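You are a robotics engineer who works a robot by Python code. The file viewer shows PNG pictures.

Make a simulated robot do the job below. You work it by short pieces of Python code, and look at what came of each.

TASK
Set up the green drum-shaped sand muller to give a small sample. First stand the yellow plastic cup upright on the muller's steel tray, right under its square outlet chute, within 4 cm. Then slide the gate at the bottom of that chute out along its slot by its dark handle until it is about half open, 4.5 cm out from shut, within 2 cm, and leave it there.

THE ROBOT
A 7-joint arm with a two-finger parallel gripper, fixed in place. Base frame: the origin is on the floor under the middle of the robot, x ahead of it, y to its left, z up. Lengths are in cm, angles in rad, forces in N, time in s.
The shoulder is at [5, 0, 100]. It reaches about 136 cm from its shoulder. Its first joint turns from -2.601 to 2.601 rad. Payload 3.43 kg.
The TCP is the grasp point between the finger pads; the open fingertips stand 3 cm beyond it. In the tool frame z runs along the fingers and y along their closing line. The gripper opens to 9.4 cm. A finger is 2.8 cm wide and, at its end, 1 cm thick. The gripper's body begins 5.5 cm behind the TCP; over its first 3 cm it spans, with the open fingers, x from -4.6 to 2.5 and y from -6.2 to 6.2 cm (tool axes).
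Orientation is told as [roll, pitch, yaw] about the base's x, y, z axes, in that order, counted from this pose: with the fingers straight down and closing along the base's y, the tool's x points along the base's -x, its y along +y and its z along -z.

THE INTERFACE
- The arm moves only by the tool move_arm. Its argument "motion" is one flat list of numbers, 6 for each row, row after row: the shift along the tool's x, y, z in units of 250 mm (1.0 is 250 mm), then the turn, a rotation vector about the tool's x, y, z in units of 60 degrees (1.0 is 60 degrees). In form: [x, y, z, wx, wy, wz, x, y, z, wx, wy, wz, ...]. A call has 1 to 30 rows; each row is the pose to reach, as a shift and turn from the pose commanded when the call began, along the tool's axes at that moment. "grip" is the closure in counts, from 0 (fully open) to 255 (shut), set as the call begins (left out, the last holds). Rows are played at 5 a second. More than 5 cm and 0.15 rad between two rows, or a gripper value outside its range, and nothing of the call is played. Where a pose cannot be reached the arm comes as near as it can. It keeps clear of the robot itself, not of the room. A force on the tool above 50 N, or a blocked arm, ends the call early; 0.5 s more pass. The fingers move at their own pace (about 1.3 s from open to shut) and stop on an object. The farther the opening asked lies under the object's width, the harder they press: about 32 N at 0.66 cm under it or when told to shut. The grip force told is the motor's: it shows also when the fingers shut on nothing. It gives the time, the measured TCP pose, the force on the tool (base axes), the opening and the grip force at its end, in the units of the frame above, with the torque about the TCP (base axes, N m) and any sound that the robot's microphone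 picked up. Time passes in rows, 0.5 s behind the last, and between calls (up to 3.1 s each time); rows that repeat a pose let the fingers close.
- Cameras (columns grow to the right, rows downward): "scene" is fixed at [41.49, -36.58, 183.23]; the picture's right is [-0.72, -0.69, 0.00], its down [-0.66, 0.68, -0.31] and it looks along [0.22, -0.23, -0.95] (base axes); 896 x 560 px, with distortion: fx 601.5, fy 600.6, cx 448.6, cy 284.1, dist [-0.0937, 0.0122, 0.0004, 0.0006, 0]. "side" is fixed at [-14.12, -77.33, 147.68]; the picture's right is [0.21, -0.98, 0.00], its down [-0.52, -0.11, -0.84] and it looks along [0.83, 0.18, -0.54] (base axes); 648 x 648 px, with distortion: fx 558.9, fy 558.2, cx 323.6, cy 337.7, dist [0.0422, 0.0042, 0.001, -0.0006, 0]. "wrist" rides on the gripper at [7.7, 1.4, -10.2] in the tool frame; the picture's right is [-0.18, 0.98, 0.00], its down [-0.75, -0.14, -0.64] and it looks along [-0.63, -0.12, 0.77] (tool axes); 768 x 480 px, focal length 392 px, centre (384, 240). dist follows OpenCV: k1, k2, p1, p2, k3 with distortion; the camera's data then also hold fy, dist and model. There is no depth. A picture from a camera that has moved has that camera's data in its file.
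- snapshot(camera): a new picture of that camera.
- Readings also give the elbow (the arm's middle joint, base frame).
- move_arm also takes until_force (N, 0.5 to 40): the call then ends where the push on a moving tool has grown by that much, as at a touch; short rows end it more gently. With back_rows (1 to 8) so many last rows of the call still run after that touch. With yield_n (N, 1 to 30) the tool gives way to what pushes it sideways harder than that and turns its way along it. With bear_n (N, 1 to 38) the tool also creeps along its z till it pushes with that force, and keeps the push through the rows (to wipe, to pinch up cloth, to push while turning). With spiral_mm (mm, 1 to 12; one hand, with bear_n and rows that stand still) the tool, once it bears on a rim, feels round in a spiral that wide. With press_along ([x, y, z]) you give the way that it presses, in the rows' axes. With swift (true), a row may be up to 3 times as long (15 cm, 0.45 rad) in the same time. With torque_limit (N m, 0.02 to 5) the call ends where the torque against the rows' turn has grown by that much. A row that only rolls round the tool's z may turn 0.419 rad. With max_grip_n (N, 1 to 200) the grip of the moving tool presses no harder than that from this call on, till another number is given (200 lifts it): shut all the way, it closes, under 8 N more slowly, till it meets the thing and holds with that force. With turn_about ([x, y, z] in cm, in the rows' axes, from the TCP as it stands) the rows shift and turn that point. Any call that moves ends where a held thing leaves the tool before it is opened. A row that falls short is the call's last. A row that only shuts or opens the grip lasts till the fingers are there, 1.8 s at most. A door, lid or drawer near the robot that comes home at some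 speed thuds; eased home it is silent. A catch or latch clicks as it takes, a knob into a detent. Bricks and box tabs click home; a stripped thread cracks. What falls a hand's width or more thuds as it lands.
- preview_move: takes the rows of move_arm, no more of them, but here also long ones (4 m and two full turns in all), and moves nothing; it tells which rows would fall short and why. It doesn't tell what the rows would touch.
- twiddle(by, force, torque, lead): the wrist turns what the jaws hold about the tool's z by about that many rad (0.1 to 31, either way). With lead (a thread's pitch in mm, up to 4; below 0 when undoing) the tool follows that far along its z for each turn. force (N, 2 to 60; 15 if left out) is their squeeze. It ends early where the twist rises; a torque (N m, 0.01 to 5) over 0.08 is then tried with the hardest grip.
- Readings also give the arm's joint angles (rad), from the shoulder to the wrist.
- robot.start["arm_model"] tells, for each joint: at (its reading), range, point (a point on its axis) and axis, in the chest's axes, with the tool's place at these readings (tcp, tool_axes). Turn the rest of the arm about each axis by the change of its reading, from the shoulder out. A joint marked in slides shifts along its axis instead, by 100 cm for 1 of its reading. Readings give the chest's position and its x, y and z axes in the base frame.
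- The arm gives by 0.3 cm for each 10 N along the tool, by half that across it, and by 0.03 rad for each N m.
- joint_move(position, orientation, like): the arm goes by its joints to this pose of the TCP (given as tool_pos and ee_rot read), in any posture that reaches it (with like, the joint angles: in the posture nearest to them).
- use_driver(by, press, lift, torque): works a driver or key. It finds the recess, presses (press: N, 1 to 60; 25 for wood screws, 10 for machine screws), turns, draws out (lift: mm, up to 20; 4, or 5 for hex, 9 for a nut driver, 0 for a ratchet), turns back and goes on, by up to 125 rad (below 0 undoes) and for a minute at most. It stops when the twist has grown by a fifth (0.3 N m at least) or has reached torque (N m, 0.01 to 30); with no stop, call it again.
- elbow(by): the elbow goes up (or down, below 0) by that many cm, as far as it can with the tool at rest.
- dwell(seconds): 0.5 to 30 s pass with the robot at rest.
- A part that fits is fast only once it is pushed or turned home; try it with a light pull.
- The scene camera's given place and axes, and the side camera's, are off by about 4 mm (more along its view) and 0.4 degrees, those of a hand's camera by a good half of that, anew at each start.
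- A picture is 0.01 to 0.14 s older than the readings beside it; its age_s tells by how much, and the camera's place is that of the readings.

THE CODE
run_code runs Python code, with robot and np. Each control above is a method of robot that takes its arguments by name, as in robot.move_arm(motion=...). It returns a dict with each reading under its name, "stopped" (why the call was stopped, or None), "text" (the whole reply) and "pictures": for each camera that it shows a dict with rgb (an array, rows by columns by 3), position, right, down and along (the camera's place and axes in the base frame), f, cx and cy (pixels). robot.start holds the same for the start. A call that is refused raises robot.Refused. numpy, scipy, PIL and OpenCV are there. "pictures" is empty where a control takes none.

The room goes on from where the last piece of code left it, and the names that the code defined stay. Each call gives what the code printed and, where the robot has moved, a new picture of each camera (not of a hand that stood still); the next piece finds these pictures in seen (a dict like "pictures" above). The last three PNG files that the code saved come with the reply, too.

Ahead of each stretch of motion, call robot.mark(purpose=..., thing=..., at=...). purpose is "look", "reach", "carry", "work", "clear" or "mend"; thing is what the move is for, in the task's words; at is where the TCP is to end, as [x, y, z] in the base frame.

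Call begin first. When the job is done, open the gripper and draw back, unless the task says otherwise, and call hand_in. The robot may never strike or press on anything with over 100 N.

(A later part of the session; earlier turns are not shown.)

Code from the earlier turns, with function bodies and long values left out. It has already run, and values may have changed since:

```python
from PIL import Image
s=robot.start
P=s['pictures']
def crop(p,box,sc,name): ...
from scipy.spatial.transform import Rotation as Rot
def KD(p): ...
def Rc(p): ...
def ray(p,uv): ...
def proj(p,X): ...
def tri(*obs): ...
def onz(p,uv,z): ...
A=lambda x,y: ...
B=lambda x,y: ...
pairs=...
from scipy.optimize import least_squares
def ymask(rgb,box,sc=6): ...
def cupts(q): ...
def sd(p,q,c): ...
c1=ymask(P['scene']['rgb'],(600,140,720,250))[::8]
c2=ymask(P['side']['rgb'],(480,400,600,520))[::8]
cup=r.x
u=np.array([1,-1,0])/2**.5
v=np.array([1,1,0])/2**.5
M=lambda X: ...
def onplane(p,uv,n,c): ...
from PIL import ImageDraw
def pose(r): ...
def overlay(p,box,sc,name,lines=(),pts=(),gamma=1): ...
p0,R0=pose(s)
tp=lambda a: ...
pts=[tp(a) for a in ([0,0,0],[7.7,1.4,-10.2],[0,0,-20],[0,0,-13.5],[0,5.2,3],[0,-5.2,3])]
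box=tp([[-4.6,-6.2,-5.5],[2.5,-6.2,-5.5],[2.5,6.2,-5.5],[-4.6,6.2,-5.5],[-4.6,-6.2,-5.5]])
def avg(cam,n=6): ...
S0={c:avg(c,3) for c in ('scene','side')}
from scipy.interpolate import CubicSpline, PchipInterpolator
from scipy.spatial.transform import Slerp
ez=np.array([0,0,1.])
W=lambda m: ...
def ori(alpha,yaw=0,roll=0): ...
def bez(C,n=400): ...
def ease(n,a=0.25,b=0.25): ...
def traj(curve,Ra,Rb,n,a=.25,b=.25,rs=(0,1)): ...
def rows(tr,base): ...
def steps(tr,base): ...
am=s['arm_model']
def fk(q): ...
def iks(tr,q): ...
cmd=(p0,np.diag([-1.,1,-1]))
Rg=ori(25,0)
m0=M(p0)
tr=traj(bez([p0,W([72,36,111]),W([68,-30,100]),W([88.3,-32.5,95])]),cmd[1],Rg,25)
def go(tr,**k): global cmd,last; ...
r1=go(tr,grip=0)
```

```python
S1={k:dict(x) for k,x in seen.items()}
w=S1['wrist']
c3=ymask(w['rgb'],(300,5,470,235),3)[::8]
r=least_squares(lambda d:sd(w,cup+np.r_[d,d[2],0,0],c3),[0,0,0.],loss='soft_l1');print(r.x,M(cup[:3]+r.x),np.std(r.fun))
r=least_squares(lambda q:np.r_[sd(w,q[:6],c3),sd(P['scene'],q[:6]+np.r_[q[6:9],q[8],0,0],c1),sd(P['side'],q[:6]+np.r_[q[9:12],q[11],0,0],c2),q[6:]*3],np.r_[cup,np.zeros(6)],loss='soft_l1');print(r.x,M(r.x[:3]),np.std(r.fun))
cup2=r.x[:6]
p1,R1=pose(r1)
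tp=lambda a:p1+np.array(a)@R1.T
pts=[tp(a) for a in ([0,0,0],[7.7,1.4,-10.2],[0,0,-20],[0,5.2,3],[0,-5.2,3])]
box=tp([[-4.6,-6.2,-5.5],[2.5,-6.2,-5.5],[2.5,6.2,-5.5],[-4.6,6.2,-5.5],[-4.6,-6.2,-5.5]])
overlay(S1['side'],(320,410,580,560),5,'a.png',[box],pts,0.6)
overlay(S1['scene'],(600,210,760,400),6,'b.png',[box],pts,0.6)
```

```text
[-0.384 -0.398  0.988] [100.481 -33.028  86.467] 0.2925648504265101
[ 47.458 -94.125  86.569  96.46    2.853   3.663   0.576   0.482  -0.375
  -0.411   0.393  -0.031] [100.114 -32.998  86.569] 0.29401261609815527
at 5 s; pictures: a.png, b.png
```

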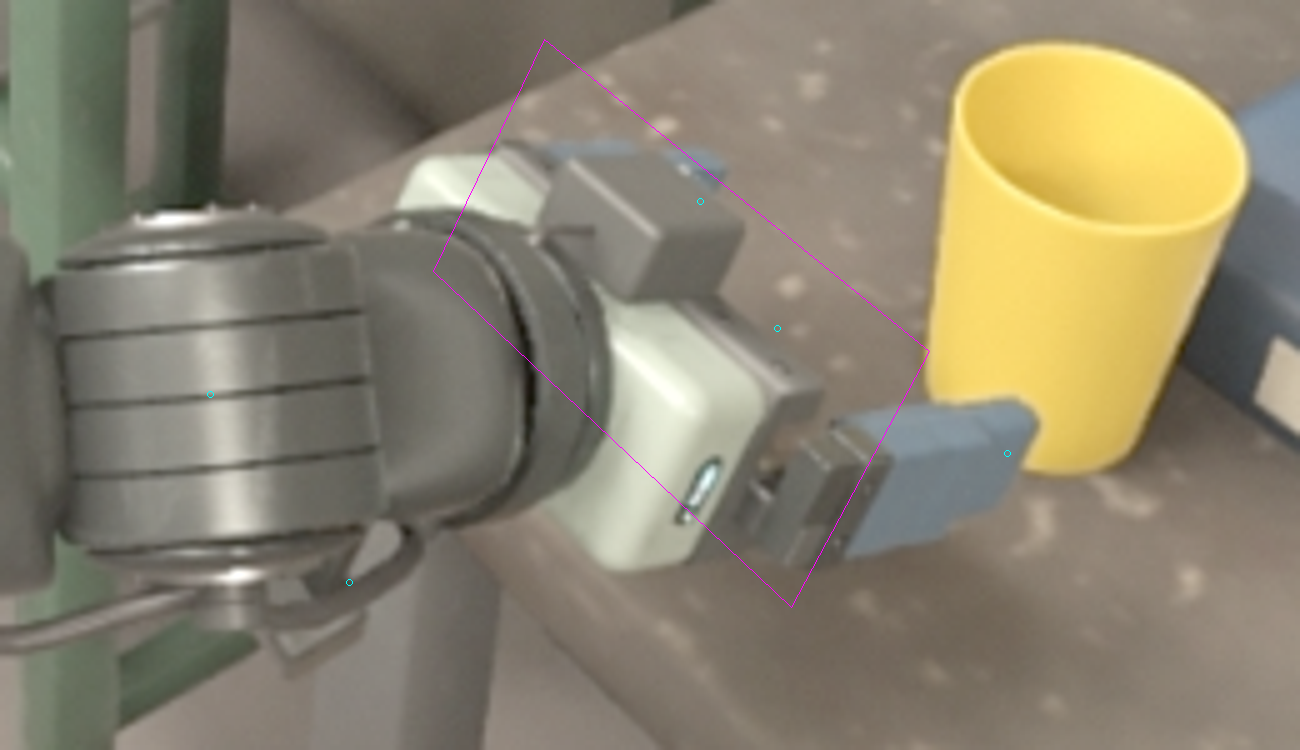

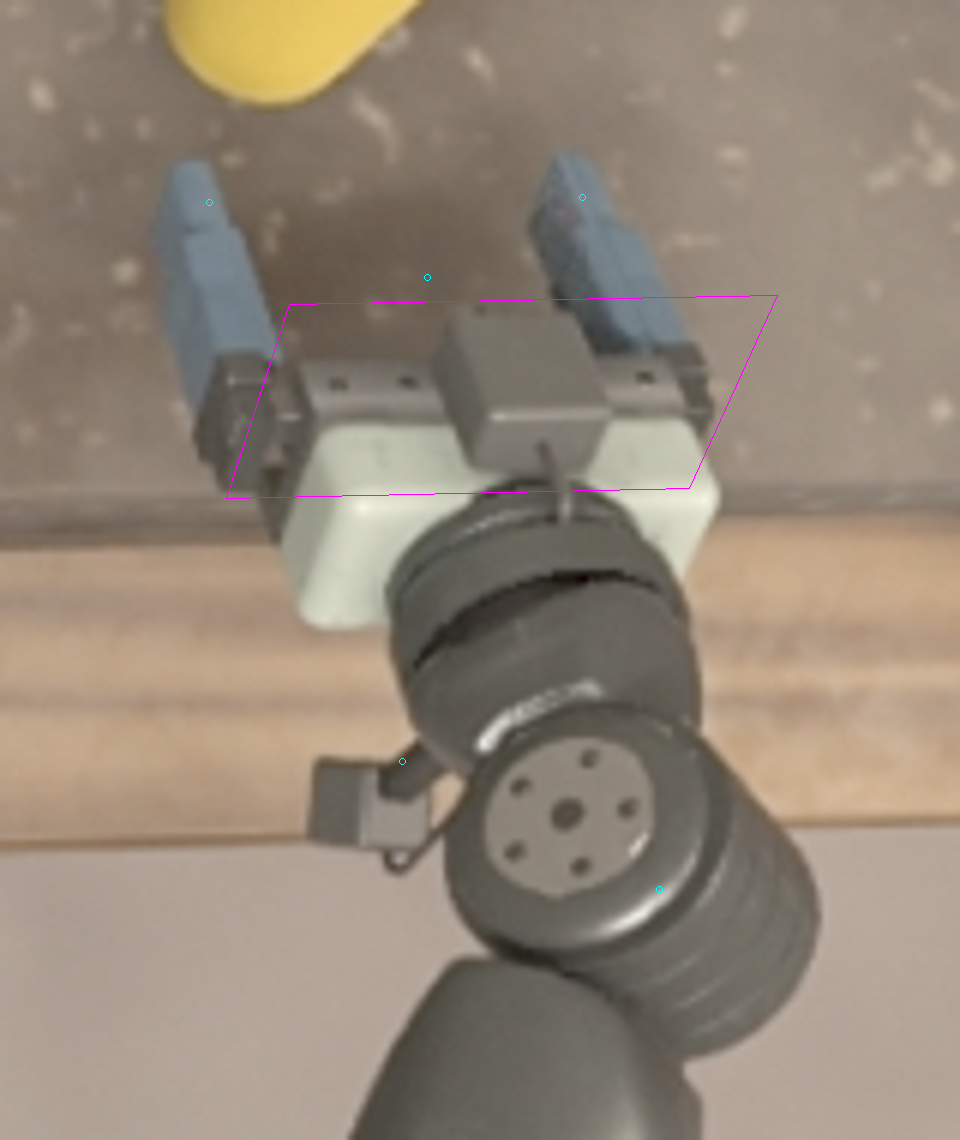

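```python
overlay(S1['side'],(210,235,290,375),8,'a.png',gamma=.8)
overlay(S1['scene'],(110,210,310,340),6,'b.png',gamma=.8)
overlay(P['wrist'],(40,0,480,220),3,'c.png',gamma=.7)
```

```text
at 5 s; pictures: a.png, b.png, c.png
```

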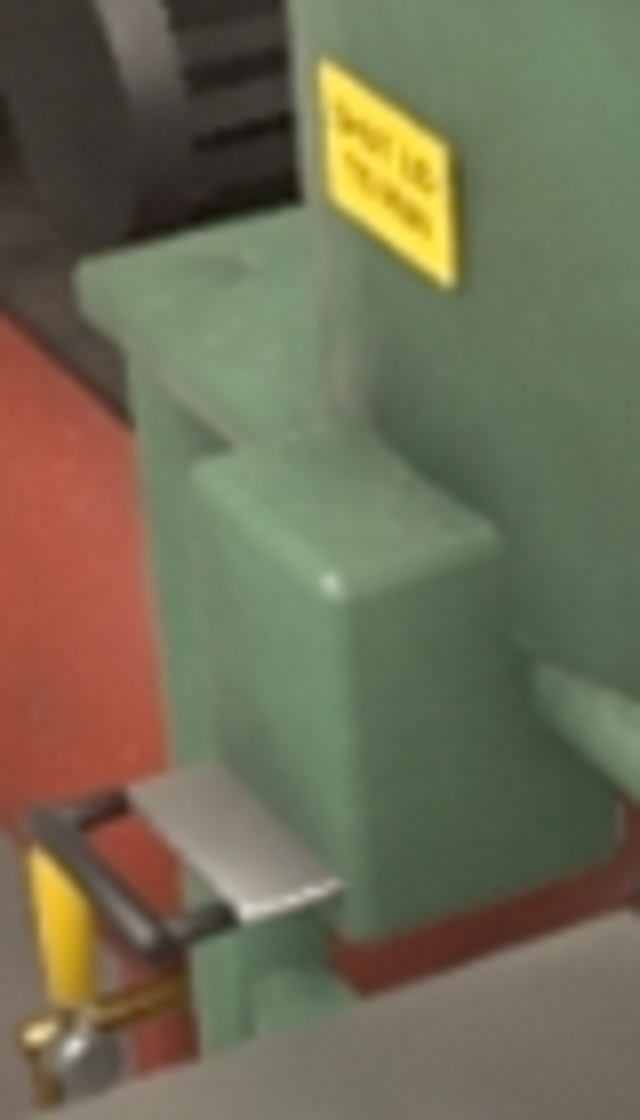

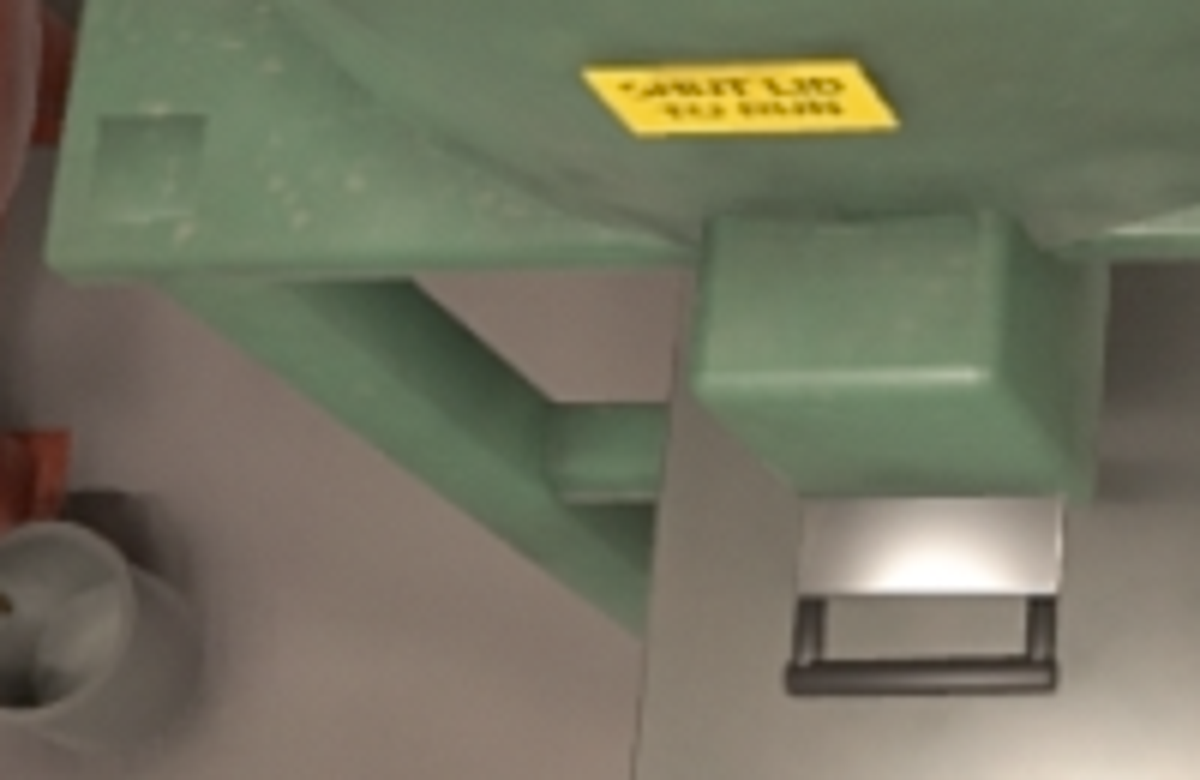

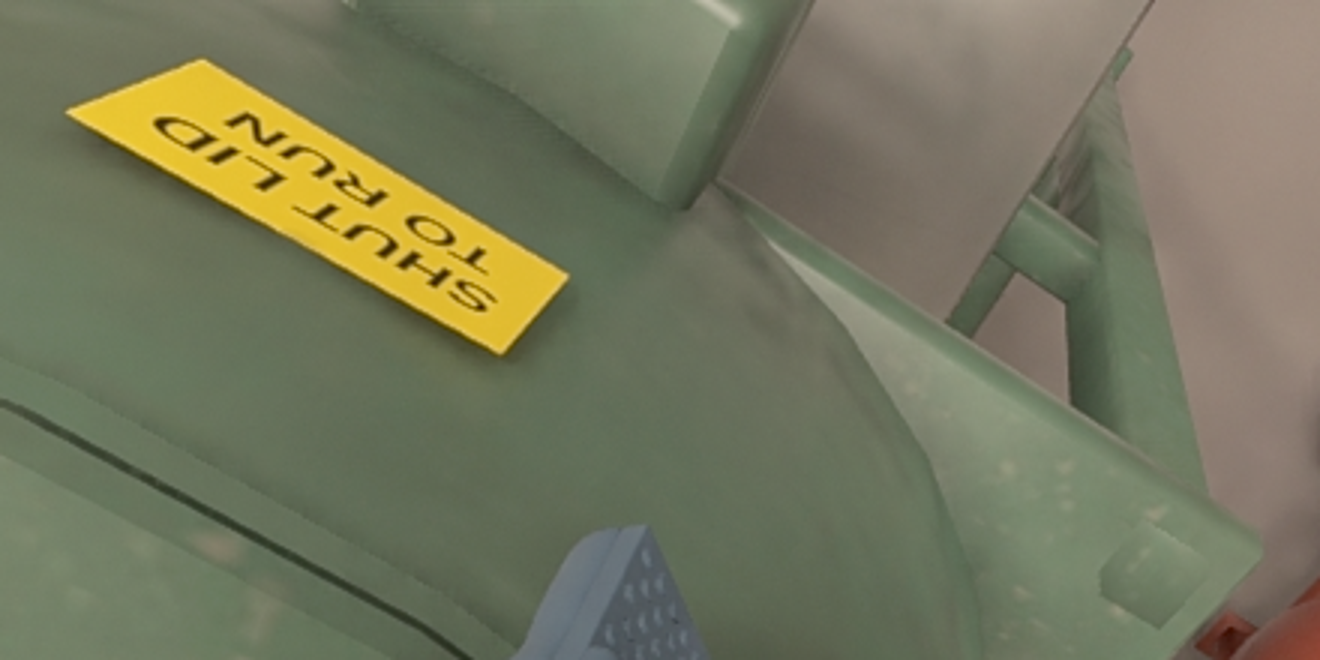

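```python
C=lambda ox,oy,sc:(lambda x,y:(ox+(x+.5)/sc-.5,oy+(y+.5)/sc-.5))
sa,sb,wc=C(210,235,8),C(110,210,6),C(40,0,3)
obs={ 'lTL':{'side':sa(319,58),'scene':sb(581,68),'w0':wc(502,355)},
 'lTR':{'side':sa(449,142),'scene':sb(857,60),'w0':wc(65,112)},
 'lBR':{'side':sa(455,291),'scene':sb(901,127),'w0':wc(203,59)},
 'lBL':{'side':sa(328,200),'scene':sb(636,136),'w0':wc(570,275)},
 'spot1':{'scene':sb(183,233),'w0':wc(1156,513)},
 'spot2':{'scene':sb(354,181),'w0':wc(1008,433)},
 'sqTL':{'side':C(480,400,8)(763,618),'w1':(323.5,117)},
 'sqBR':{'scene':(751.5,188),'w1':(108,121)},
 'sqTR':{'scene':(755.5,181.5),'w1':(119,155)},
}
del obs['spot2'],obs['sqTL']
for k in ('trayFL','trayFR','gateFR','gateFL','gateBR','gateBL','barR','barL'):
    obs[k]={'scene':A(*pairs[k][0]),'side':B(*pairs[k][1])}
s0,c0,c1_,s1_=C(140,55,7),C(0,100,6),C(600,210,6),C(320,410,5)
poses={0:(p0,R0),1:(p1,R1)}
scr=[('side',0,s0(267,746),1,2),('side',0,s0(326,749),1,1),('side',0,s0(468,757),1,-1),('side',0,s0(527,761),1,-2),
('scene',0,c0(699,665),1,-1),('scene',0,c0(764,608),1,-2),
('w0',0,(147,381),1,-2),('w0',0,(238,371),1,-1),('w0',0,(486,345),1,1),('w0',0,(599,334),1,2),
('scene',1,c1_(337,384),-1,2),('scene',1,c1_(407,381),-1,1),('scene',1,c1_(646,377),-1,-2),('side',1,s1_(719,313),-1,-1),('side',1,s1_(781,367),-1,-2)]
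raw={'scene':P['scene'],'side':P['side'],'w0':P['wrist'],'w1':S1['wrist']}
def adj(p,d):
    q=dict(p);R=Rc(p);U,_,Vt=np.linalg.svd(R);R=U@Vt
    q['position']=np.array(p['position'])+R.T@d[:3];q['right'],q['down'],q['along']=Rot.from_rotvec(np.radians(d[3:])).as_matrix()@R;return q
def cams(x): return {k:adj(p,x[0:6] if k=='scene' else x[6:12] if k=='side' else x[12:18]) for k,p in raw.items()}
def BA():
    keys=list(obs)
    def res(x):
        c=cams(x);o=[x[:12]/0.3,x[12:18]/0.17];q=x[18:24];a,y1,y2,zs=x[24:28]
        o+=[sd(c['scene'],q,c1)*.5,sd(c['side'],q,c2)*.5,sd(c['w1'],q,c3)*.4]
        for cam,i,uv,sx,iy in scr:
            X=poses[i][0]+poses[i][1]@np.array([sx*a,np.sign(iy)*(y1 if abs(iy)==1 else y2),zs]);o.append((proj(c[cam],X)[0]-uv)/(1.5 if cam[0]=='w' else .6))
        Xs=dict(zip(keys,x[28:].reshape(-1,3)))
        for k in keys:
            for cam,uv in obs[k].items(): o.append((proj(c[cam],Xs[k])[0]-uv)/(1 if cam[0]=='w' else .5))
        o.append([(Xs['trayFL'][2]-Xs['trayFR'][2])/.1])
        return np.concatenate(o)
    x0=np.r_[np.zeros(18),cup2,2.3,2,3.7,-6.3,np.concatenate([tri(*[(raw[c],uv) for c,uv in obs[k].items()])[0] for k in keys])]
    r=least_squares(res,x0,loss='soft_l1');x=r.x
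    sig=np.sqrt(np.diag(np.linalg.inv(r.jac.T@r.jac)))
    print(x[:18].reshape(3,6),'\ncup',x[18:24],M(x[18:21]),sig[18:24],'\nscrew',x[24:28],'rms',np.std(r.fun),np.abs(r.fun).max())
    for i,k in enumerate(keys): print(k,M(x[28+3*i:31+3*i]),sig[28+3*i:31+3*i])
    return x
xb=BA()
```

```text
[[ 0.544  0.127  0.246  0.019 -0.148 -0.09 ]
 [ 0.233  0.273 -0.191 -0.229  0.06  -0.239]
 [ 0.017 -0.294 -0.369 -0.017  0.12   0.108]] 
cup [ 47.323 -93.94   86.168  96.086   2.858   3.676] [ 99.889 -32.963  86.168] [0.116 0.12  0.096 0.082 0.023 0.023] 
screw [ 2.357  2.162  3.934 -6.391] rms 0.29870489124936056 2.1730805952784795
lTL [ 92.97   38.596 101.004] [0.09  0.068 0.201]
lTR [ 93.034  31.534 100.923] [0.083 0.077 0.203]
lBR [92.989 31.558 96.896] [0.086 0.073 0.193]
lBL [92.903 38.605 96.953] [0.102 0.076 0.225]
spot1 [94.619 56.276 86.816] [0.918 0.125 1.497]
sqBR [104.001 -53.179  87.403] [0.16  0.287 0.136]
sqTR [103.931 -53.003  89.856] [0.151 0.244 0.126]
trayFL [78.339 51.036 60.992] [0.237 0.205 0.298]
trayFR [78.39  19.25  61.006] [0.173 0.167 0.288]
gateFR [85.09  31.046 80.292] [0.206 0.149 0.278]
gateFL [85.177 39.04  80.235] [0.196 0.135 0.285]
gateBR [88.076 31.144 80.244] [0.17  0.12  0.261]
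gateBL [88.154 39.138 80.221] [0.201 0.133 0.287]
barR [82.647 31.103 80.062] [0.177 0.132 0.267]
barL [82.651 39.244 80.009] [0.177 0.128 0.275]
at 5 s; pictures: none, as the robot has not moved
```

```python
CAM=cams(xb)
fix=lambda p,k:adj(p,xb[0:6] if k=='scene' else xb[6:12] if k=='side' else xb[12:18])
g=W([99.35,-32.95,93.05])
robot.mark(purpose='reach',thing='yellow plastic cup',at=[float(x) for x in g])
tr=traj(bez([cmd[0],W([92,-33,94.0]),g]),Rg,Rg,8,.35,.55)
r2=go(tr)
```

```text
clock: 7.3
tool_pos: [47.06, -93.71, 92.9]
ee_rot: [0.004, -1.135, -0.787]
wrist_force: [0.5, 0.4, -0.2]
torque: [0.0, 0.02, -0.01]
width: 9.39
gripper_force: 0.1
joint angles: [1.225, 1.587, 0.178, 0.182, 0.728, -0.62, -0.822]
elbow: [30.46, -71.48, 101.32]
joints allow a turn about the tool's z of: [3.84, -2.094]
chest position: [0.02, 0.01, 99.94]
chest axes: [[1.0, 0.0, 0.0], [0.0, 1.0, 0.0], [0.0, 0.0, 1.0]]
M [ 99.539 -32.987  92.9  ] err [ 0.108 -0.16  -0.15 ] [ 0.001 -0.002  0.002]
at 7 s; pictures: scene, wrist, side
```

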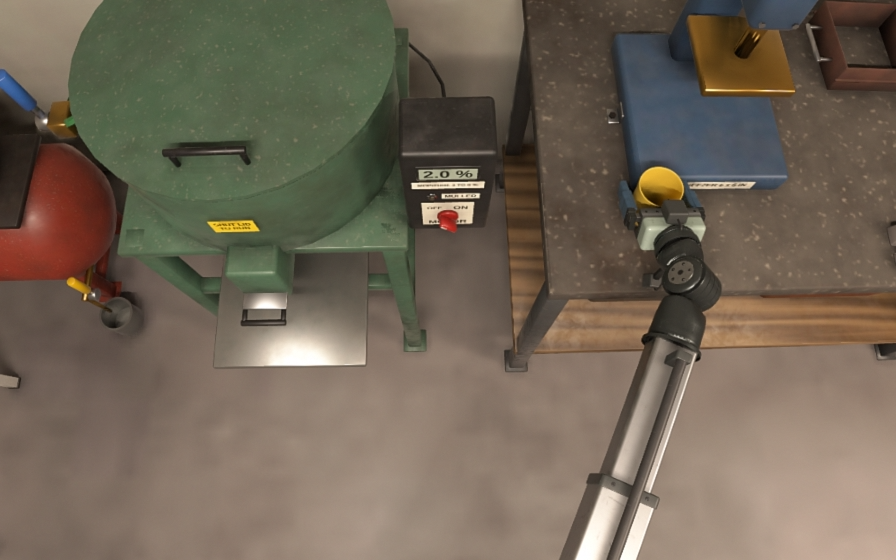

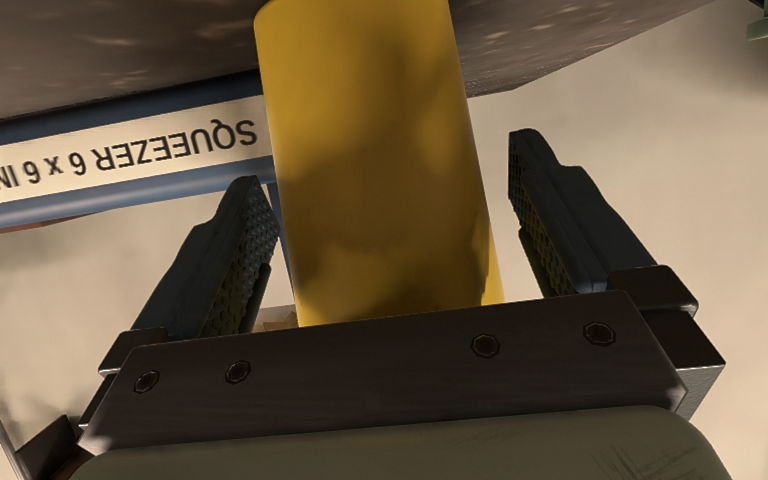

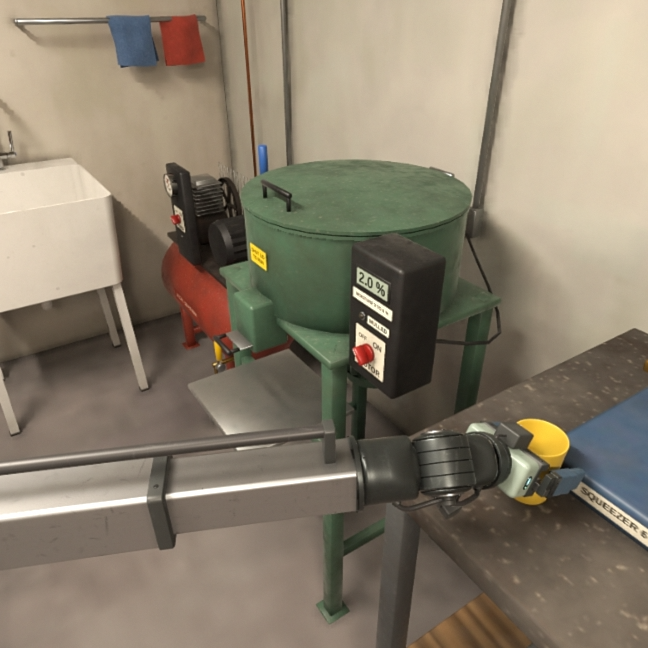

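```python
S2={k:dict(x) for k,x in seen.items()}
r3=go([cmd],grip=255,max_grip_n=12)
def spl(Q,n=600):
    Q=np.array(Q,float);t=np.r_[0,np.cumsum(np.linalg.norm(np.diff(Q,axis=0),axis=1))]
    return CubicSpline(t,Q,bc_type='natural')(np.linspace(0,t[-1],n))
cur=spl([cmd[0],W([97.5,-32.5,96.3]),W([89,-27.5,98]),W([77,-12,95.5]),W([69.5,10,83]),W([68.5,27,73.5]),W([73,34.6,70.3])])
trc=traj(cur,Rg,Rg,28,.25,.25)
print(steps(trc,cmd))
for (p,R),q in list(zip(trc,iks(trc,last['joint angles']))): print(M(p),q)
print(robot.preview_move(motion=rows(trc,cmd))['text'])
```

```text
clock: 9.8
tool_pos: [47.04, -93.69, 92.91]
ee_rot: [0.0, -1.137, -0.784]
wrist_force: [0.1, 0.3, 0.5]
mean force: [-0.01, 0.14, -0.03]
torque: [0.03, 0.03, 0.0]
width: 7.4
gripper_force: 9.9
joint angles: [1.225, 1.587, 0.178, 0.182, 0.728, -0.62, -0.824]
elbow: [30.46, -71.48, 101.32]
joints allow a turn about the tool's z of: [3.84, -2.094]
chest position: [0.02, 0.01, 99.94]
chest axes: [[1.0, 0.0, 0.0], [0.0, 1.0, 0.0], [0.0, 0.0, 1.0]]
M [ 99.511 -32.987  92.91 ] err [ 0.088 -0.14  -0.14 ] [-0.002 -0.002  0.001]
(np.float64(3.9200958216257398), 0.0)
[ 99.169 -32.92   93.448] [ 1.225  1.593  0.178  0.178  0.719 -0.626 -0.813]
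[ 98.612 -32.816  94.609] [ 1.227  1.607  0.176  0.176  0.708 -0.637 -0.8  ]
[ 97.483 -32.494  96.318] [ 1.229  1.628  0.17   0.17   0.693 -0.654 -0.781]
[ 95.329 -31.531  97.701] [ 1.23   1.646  0.159  0.159  0.679 -0.669 -0.763]
[ 92.487 -29.914  98.157] [ 1.227  1.655  0.143  0.143  0.668 -0.674 -0.75 ]
[ 89.441 -27.835  98.035] [ 1.219  1.657  0.125  0.125  0.658 -0.671 -0.738]
[ 86.465 -25.349  97.793] [ 1.205  1.659  0.106  0.106  0.642 -0.664 -0.718]
[ 83.751 -22.535  97.527] [ 1.183  1.659  0.088  0.088  0.617 -0.652 -0.689]
[ 81.345 -19.464  97.163] [ 1.153  1.658  0.071  0.071  0.582 -0.634 -0.649]
[ 79.241 -16.205  96.609] [ 1.116  1.654  0.055  0.055  0.538 -0.61  -0.599]
[ 77.416 -12.842  95.766] [ 1.071  1.643  0.041  0.041  0.485 -0.579 -0.539]
[75.83  -9.471 94.552] [ 1.021  1.625  0.029  0.029  0.423 -0.541 -0.47 ]
[74.454 -6.145 93.002] [ 0.967  1.598  0.018  0.018  0.351 -0.495 -0.389]
[73.258 -2.872 91.208] [ 0.909  1.564  0.01   0.01   0.262 -0.446 -0.289]
[72.203  0.356 89.25 ] [ 0.848  1.525  0.003  0.003  0.148 -0.395 -0.163]
[71.251  3.556 87.197] [ 0.785  1.483 -0.001 -0.001 -0.002 -0.349  0.002]
[70.364  6.75  85.105] [ 0.719  1.439 -0.004 -0.004 -0.197 -0.311  0.215]
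[69.51   9.961 83.025] [ 0.652  1.396 -0.005 -0.005 -0.435 -0.291  0.476]
[68.684 13.211 80.994] [ 0.582  1.354 -0.004 -0.004 -0.689 -0.292  0.755]
[67.991 16.524 79.017] [ 0.512  1.316 -0.001 -0.001 -0.914 -0.314  1.007]
[67.585 19.916 77.098] [ 0.443  1.283  0.004  0.004 -1.081 -0.352  1.204]
[67.656 23.346 75.279] [ 0.379  1.257  0.013  0.013 -1.188 -0.397  1.339]
[68.359 26.596 73.687] [ 0.327  1.24   0.025  0.025 -1.244 -0.438  1.419]
[69.6   29.395 72.434] [ 0.291  1.233  0.039  0.039 -1.268 -0.468  1.458]
[70.943 31.624 71.5  ] [ 0.267  1.231  0.051  0.051 -1.277 -0.488  1.477]
[72.052 33.257 70.838] [ 0.252  1.23   0.06   0.06  -1.28  -0.501  1.486]
[72.759 34.26  70.436] [ 0.244  1.23   0.066  0.066 -1.282 -0.509  1.491]
[73.  34.6 70.3] [ 0.241  1.23   0.068  0.068 -1.282 -0.511  1.493]
would fall short: row 16, 17, 18, 19, 20, 21, 22 (row 16: joint 3, 4 at its end (1 is at the shoulder); short by 3.8 cm and 0.0 rad; another posture of the arm reaches the last pose)
at 10 s; pictures: scene, wrist, side
```

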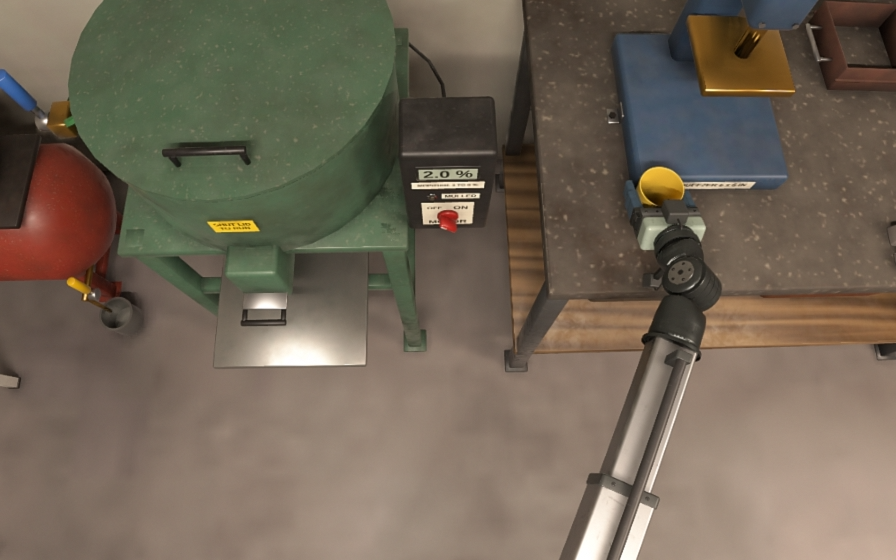

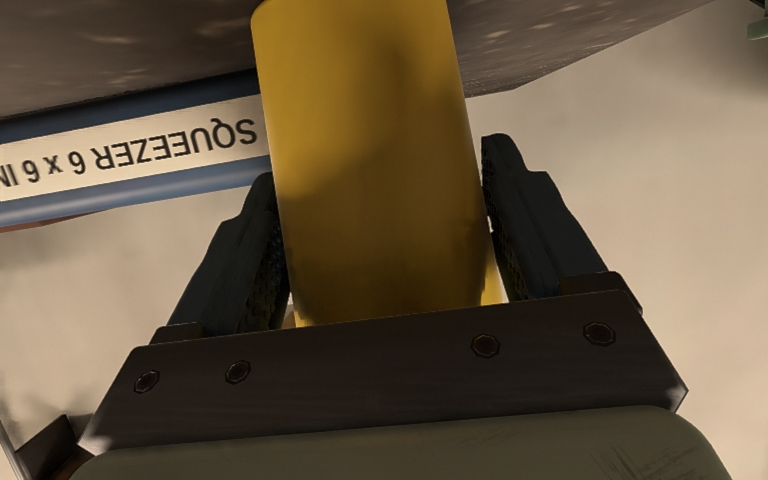

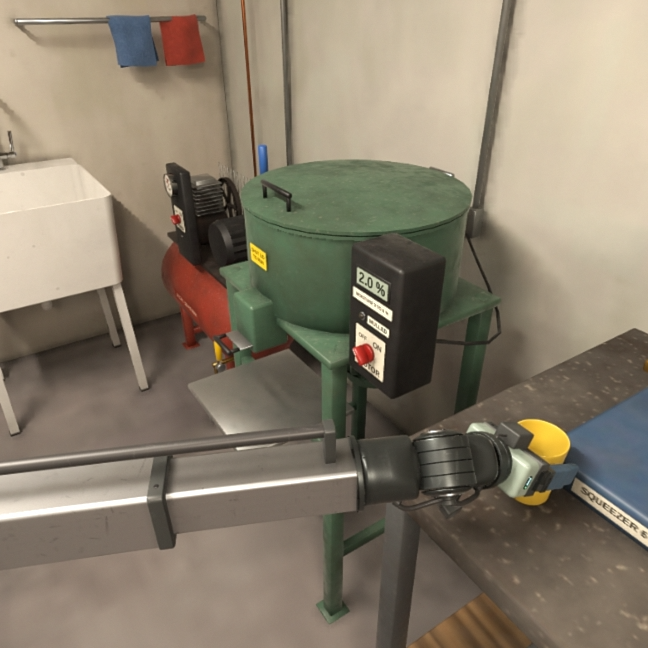

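```python
S3={k:dict(x) for k,x in seen.items()}
cur=spl([cmd[0],W([98,-32.3,96.0]),W([91,-27,98.3]),W([81,-12,96.5]),W([75,9,84.5]),W([74,26,74]),W([78,34.6,70.3])])
trc=traj(cur,Rg,Rg,28,.25,.25)
print(steps(trc,cmd))
t=robot.preview_move(motion=rows(trc,cmd))['text'];print(t)
if 'every row' in t:
    robot.mark(purpose='carry',thing='yellow plastic cup',at=[float(x) for x in W([92.3,35.1,67.8])])
    r4=go(trc)
```

```text
(np.float64(3.7740881004210256), 0.0)
every row is in reach
clock: 15.9
tool_pos: [79.55, -30.73, 70.05]
ee_rot: [0.002, -1.137, -0.784]
wrist_force: [0.1, -0.1, 0.1]
torque: [0.03, 0.01, -0.02]
width: 7.4
gripper_force: 10.1
joint angles: [0.283, 1.248, 0.087, 0.091, -1.244, -0.48, 1.435]
elbow: [57.99, -14.98, 81.39]
joints allow a turn about the tool's z of: [1.571, -4.363]
chest position: [0.02, 0.01, 99.94]
chest axes: [[1.0, 0.0, 0.0], [0.0, 1.0, 0.0], [0.0, 0.0, 1.0]]
M [77.98  34.521 70.05 ] err [-0.07  -0.042 -0.25 ] [-0.001 -0.002  0.003]
at 16 s; pictures: scene, wrist, side
```

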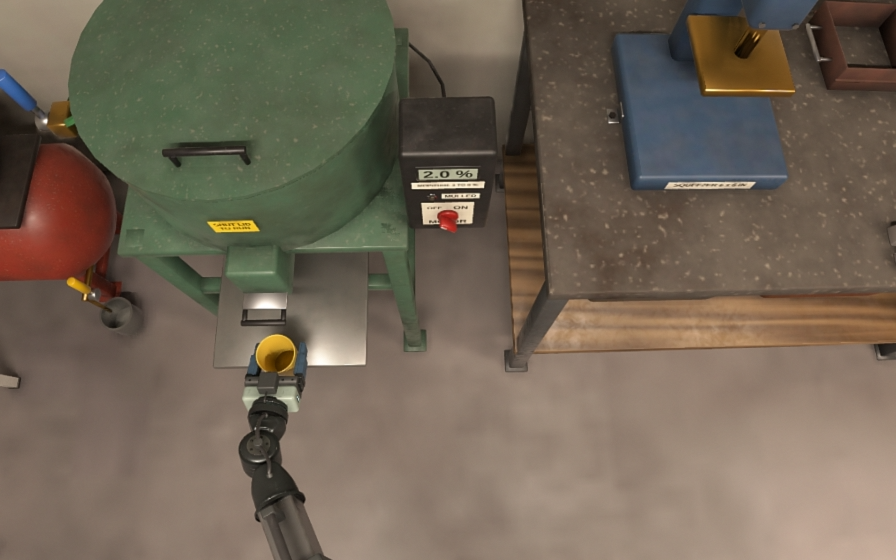

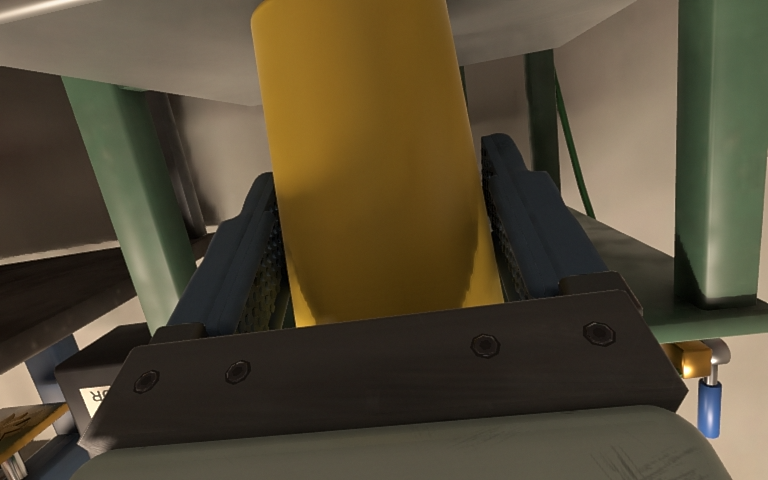

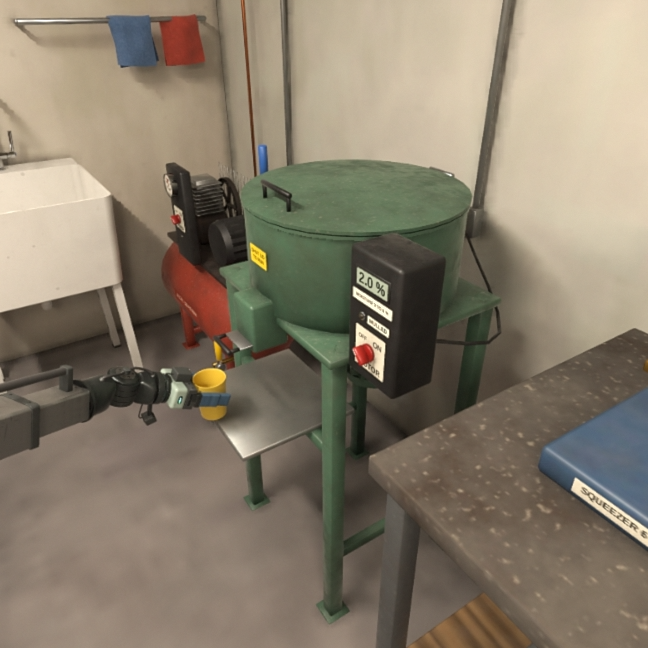

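```python
S4={k:dict(x) for k,x in seen.items()}
p4,R4=pose(r4);p3,R3=pose(r3)
cupc=xb[18:24]; d=p4-p3; cup4=cupc+np.r_[d,d[2],0,0]
cp=cupts(cup4)
tp=lambda a:p4+np.array(a)@R4.T
pts=[tp(a) for a in ([0,0,0],[7.7,1.4,-10.2],[0,0,-20],[0,-4.2,3],[-4.6,-1.5,-5.5],[-4.6,-1.5,-9])]
rect=lambda u0,u1,v0,v1,z:np.array([W(m) for m in ([u0,v0,z],[u1,v0,z],[u1,v1,z],[u0,v1,z],[u0,v0,z])])
L=[cp[:90],cp[90:],rect(78.35,108.2,19.2,51.1,61),rect(88.1,97.1,30.6,39.6,78.6)]
overlay(fix(S4['side'],'side'),(80,280,310,470),5,'a.png',L,pts,.7)
overlay(fix(S4['scene'],'scene'),(200,230,380,480),4,'b.png',L,pts,.7)
w4=fix(S4['wrist'],'w')
overlay(w4,(0,0,768,240),2,'c.png',L[:3],[],.7)
for k,b in {'chuteBotFR':sa(352,942),'chuteBotBR':sa(619,855)}.items():
    print(k,M(onplane(CAM['side'],b,v,30.7)))
X,e=tri((w4,(554,48)),(CAM['side'],B(593,444)));print('trayBL',M(X),e)
X,e=tri((w4,(257,106)),(CAM['side'],B(920,745)));print('trayBR',M(X),e)
```

```text
chuteBotFR [88.106 30.7   78.549]
chuteBotBR [96.665 30.7   78.421]
trayBL [107.642  50.281  61.713] [0.12, 0.12]
trayBR [108.045  19.58   61.422] [0.28, 0.28]
at 16 s; pictures: a.png, b.png, c.png
```

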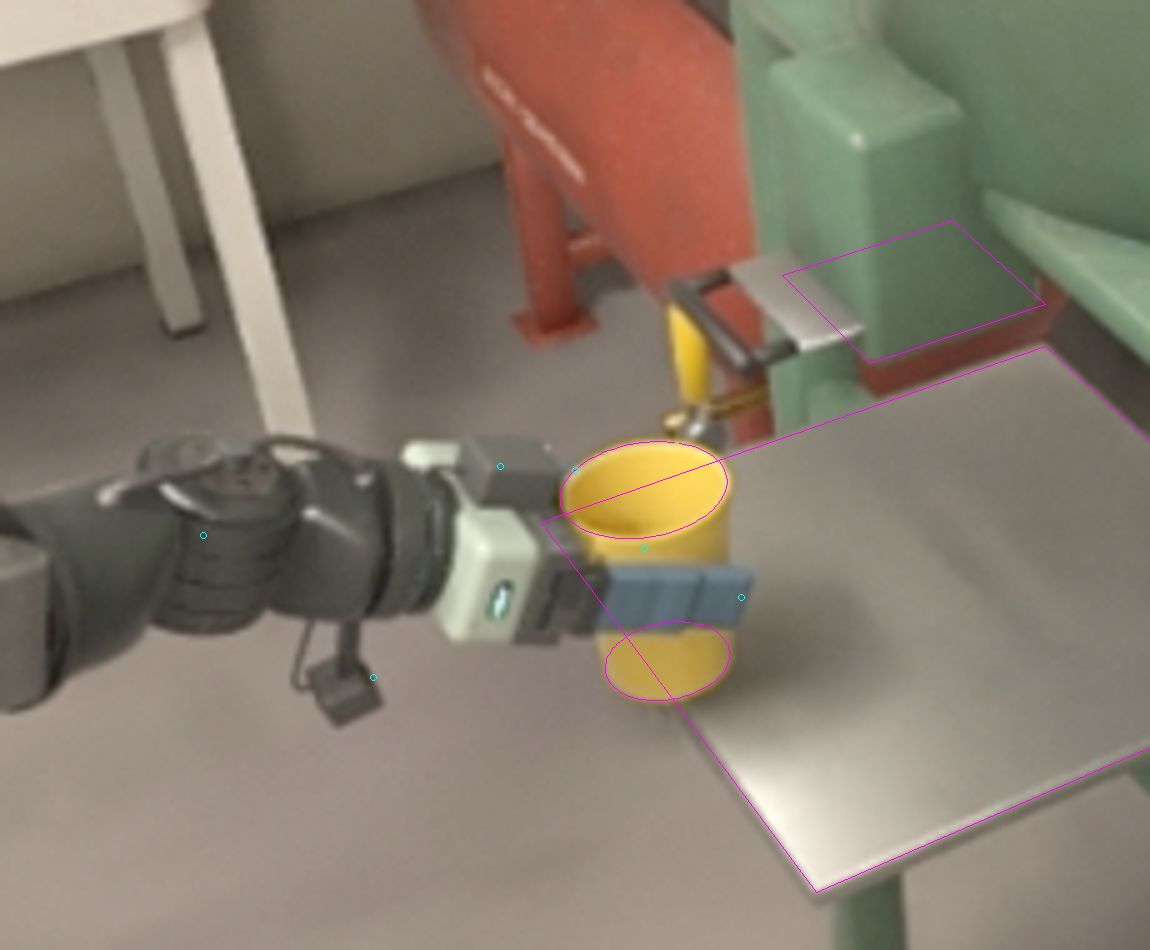

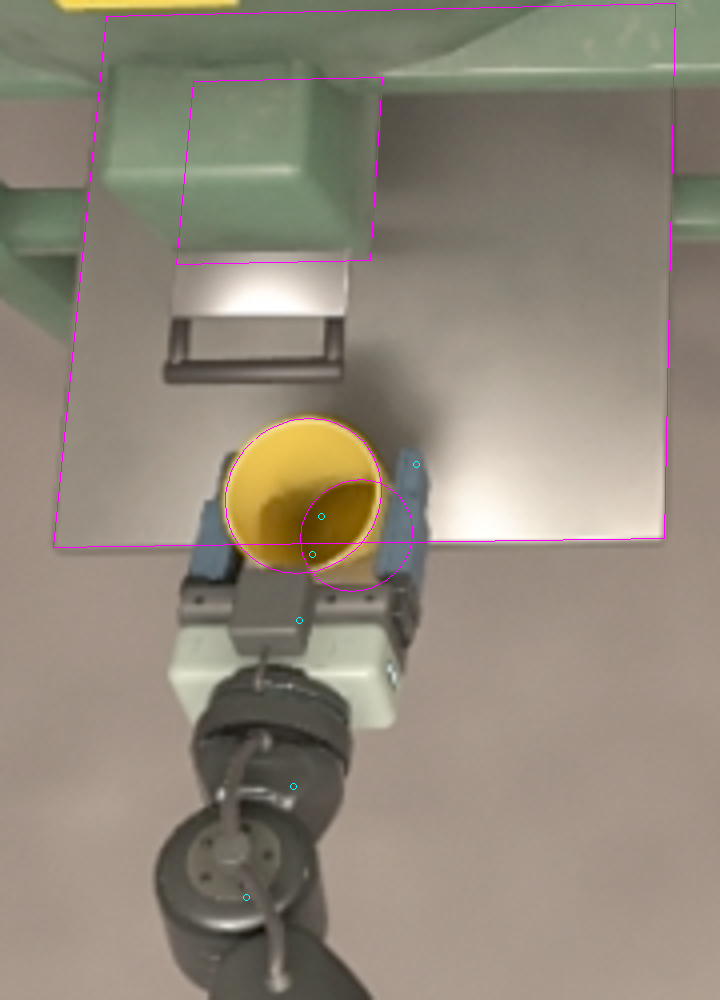

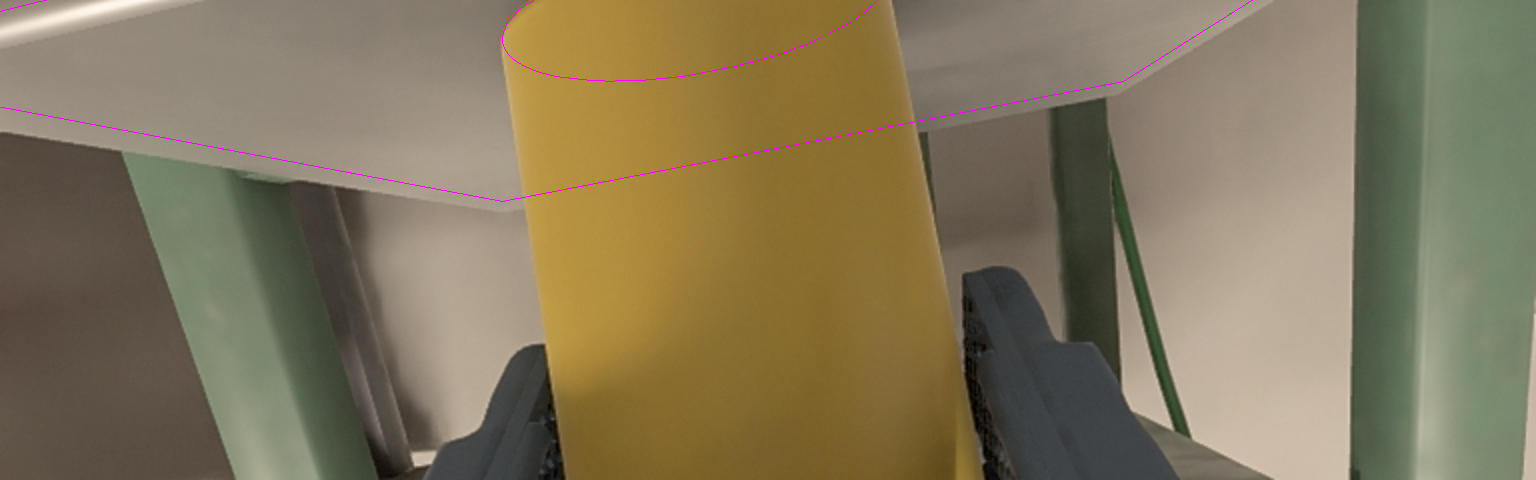

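```python
robot.mark(purpose='carry',thing='yellow plastic cup',at=[float(x) for x in W([92.0,35.1,68.2])])
tr=traj(bez([cmd[0],W([84,35.15,69.6]),W([91,35.15,69.6]),W([91.9,35.15,69.0])]),Rg,Rg,10,.3,.55)
r5=go(tr)
if not r5['stopped'] and np.linalg.norm(r5['wrist_force'])<2:
    tr=[(cmd[0]-ez*0.13*(i+1),Rg) for i in range(9)]
    r6=go(tr,until_force=1.5)
```

```text
clock: 18.3
tool_pos: [89.73, -40.22, 68.88]
ee_rot: [0.002, -1.137, -0.784]
wrist_force: [0.5, -0.3, -0.3]
torque: [0.02, 0.01, 0.0]
width: 7.4
gripper_force: 10.0
joint angles: [0.363, 1.285, 0.15, 0.154, -1.138, -0.421, 1.29]
elbow: [67.96, -24.12, 80.43]
joints allow a turn about the tool's z of: [1.745, -4.189]
chest position: [0.02, 0.01, 99.94]
chest axes: [[1.0, 0.0, 0.0], [0.0, 1.0, 0.0], [0.0, 0.0, 1.0]]
M [91.889 35.009 68.88 ] err [-0.108 -0.092 -0.12 ] [-0.001 -0.002  0.003]
clock: 20.0
tool_pos: [89.98, -40.03, 68.38]
ee_rot: [0.002, -1.137, -0.784]
wrist_force: [0.6, -0.2, -0.1]
torque: [-0.01, -0.01, -0.03]
width: 7.4
gripper_force: 9.2
joint angles: [0.363, 1.279, 0.15, 0.154, -1.152, -0.419, 1.304]
elbow: [67.74, -24.13, 79.7]
joints allow a turn about the tool's z of: [1.745, -4.189]
chest position: [0.02, 0.01, 99.94]
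chest axes: [[1.0, 0.0, 0.0], [0.0, 1.0, 0.0], [0.0, 0.0, 1.0]]
stopped in row 6: the force on the tool changed by as much as was asked; the commanded pose now lies on the row's line, as far along as the tool got
M [91.931 35.32  68.38 ] err [0.142 0.098 0.55 ] [-0.001 -0.002  0.003]
at 20 s; pictures: scene, wrist, side
```

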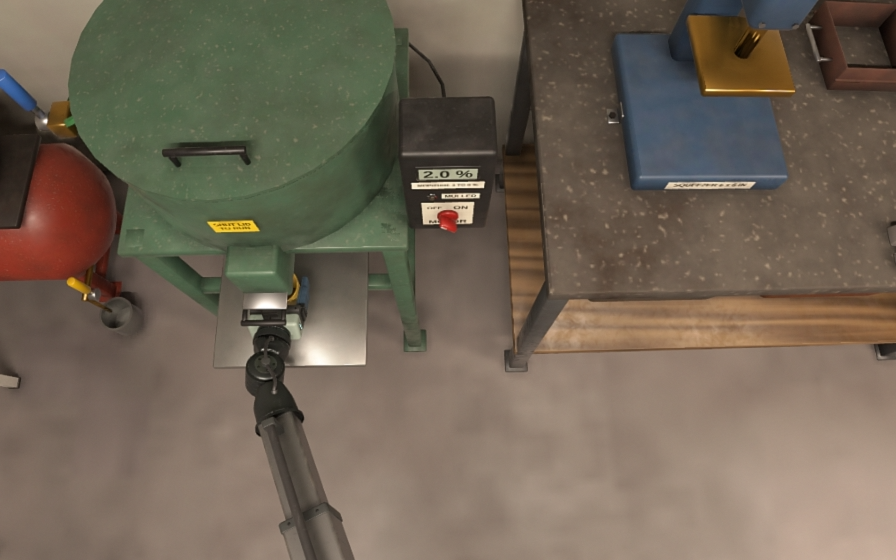

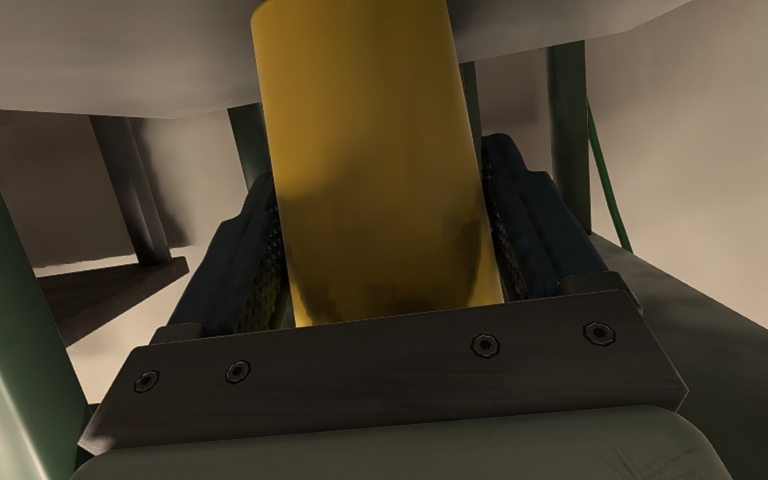

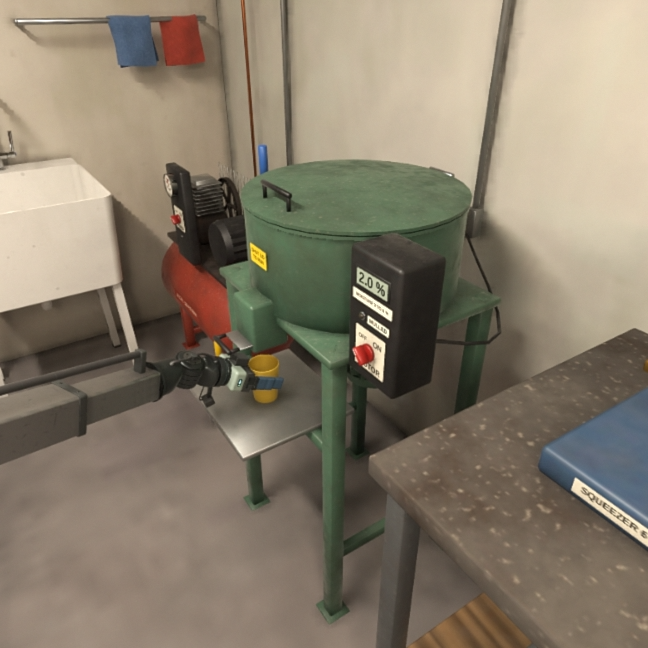

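```python
S5={k:dict(x) for k,x in seen.items()}
cmd=(W([91.9,35.15,68.38]),Rg)
e=W([79.5,35.2,69.0])
robot.mark(purpose='clear',thing='yellow plastic cup',at=[float(x) for x in e])
r7=go([cmd],grip=0)
if r7['width']>9.1:
    r8=go(traj(bez([cmd[0],W([85,35.2,68.4]),e]),Rg,Rg,7,.45,.35))
```

```text
clock: 20.8
tool_pos: [89.98, -40.03, 68.38]
ee_rot: [0.002, -1.137, -0.784]
wrist_force: [-0.5, 0.0, 0.3]
mean force: [0.0, 0.05, 0.22]
torque: [0.0, -0.02, 0.04]
width: 9.4
gripper_force: 0.1
joint angles: [0.363, 1.279, 0.15, 0.154, -1.152, -0.419, 1.304]
elbow: [67.74, -24.13, 79.7]
joints allow a turn about the tool's z of: [1.745, -4.189]
chest position: [0.02, 0.01, 99.94]
chest axes: [[1.0, 0.0, 0.0], [0.0, 1.0, 0.0], [0.0, 0.0, 1.0]]
M [91.931 35.32  68.38 ] err [0.142 0.098 0.   ] [-0.001 -0.002  0.003]
clock: 22.6
tool_pos: [81.06, -31.36, 69.11]
ee_rot: [0.0, -1.137, -0.784]
wrist_force: [0.1, -0.4, -0.4]
torque: [0.0, -0.01, -0.03]
width: 9.4
gripper_force: 0.0
joint angles: [0.286, 1.241, 0.096, 0.099, -1.257, -0.475, 1.447]
elbow: [59.21, -15.9, 80.88]
joints allow a turn about the tool's z of: [1.571, -4.363]
chest position: [0.02, 0.01, 99.94]
chest axes: [[1.0, 0.0, 0.0], [0.0, 1.0, 0.0], [0.0, 0.0, 1.0]]
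M [79.493 35.143 69.11 ] err [-0.045 -0.035  0.11 ] [-0.002 -0.002  0.001]
at 23 s; pictures: scene, wrist, side
```

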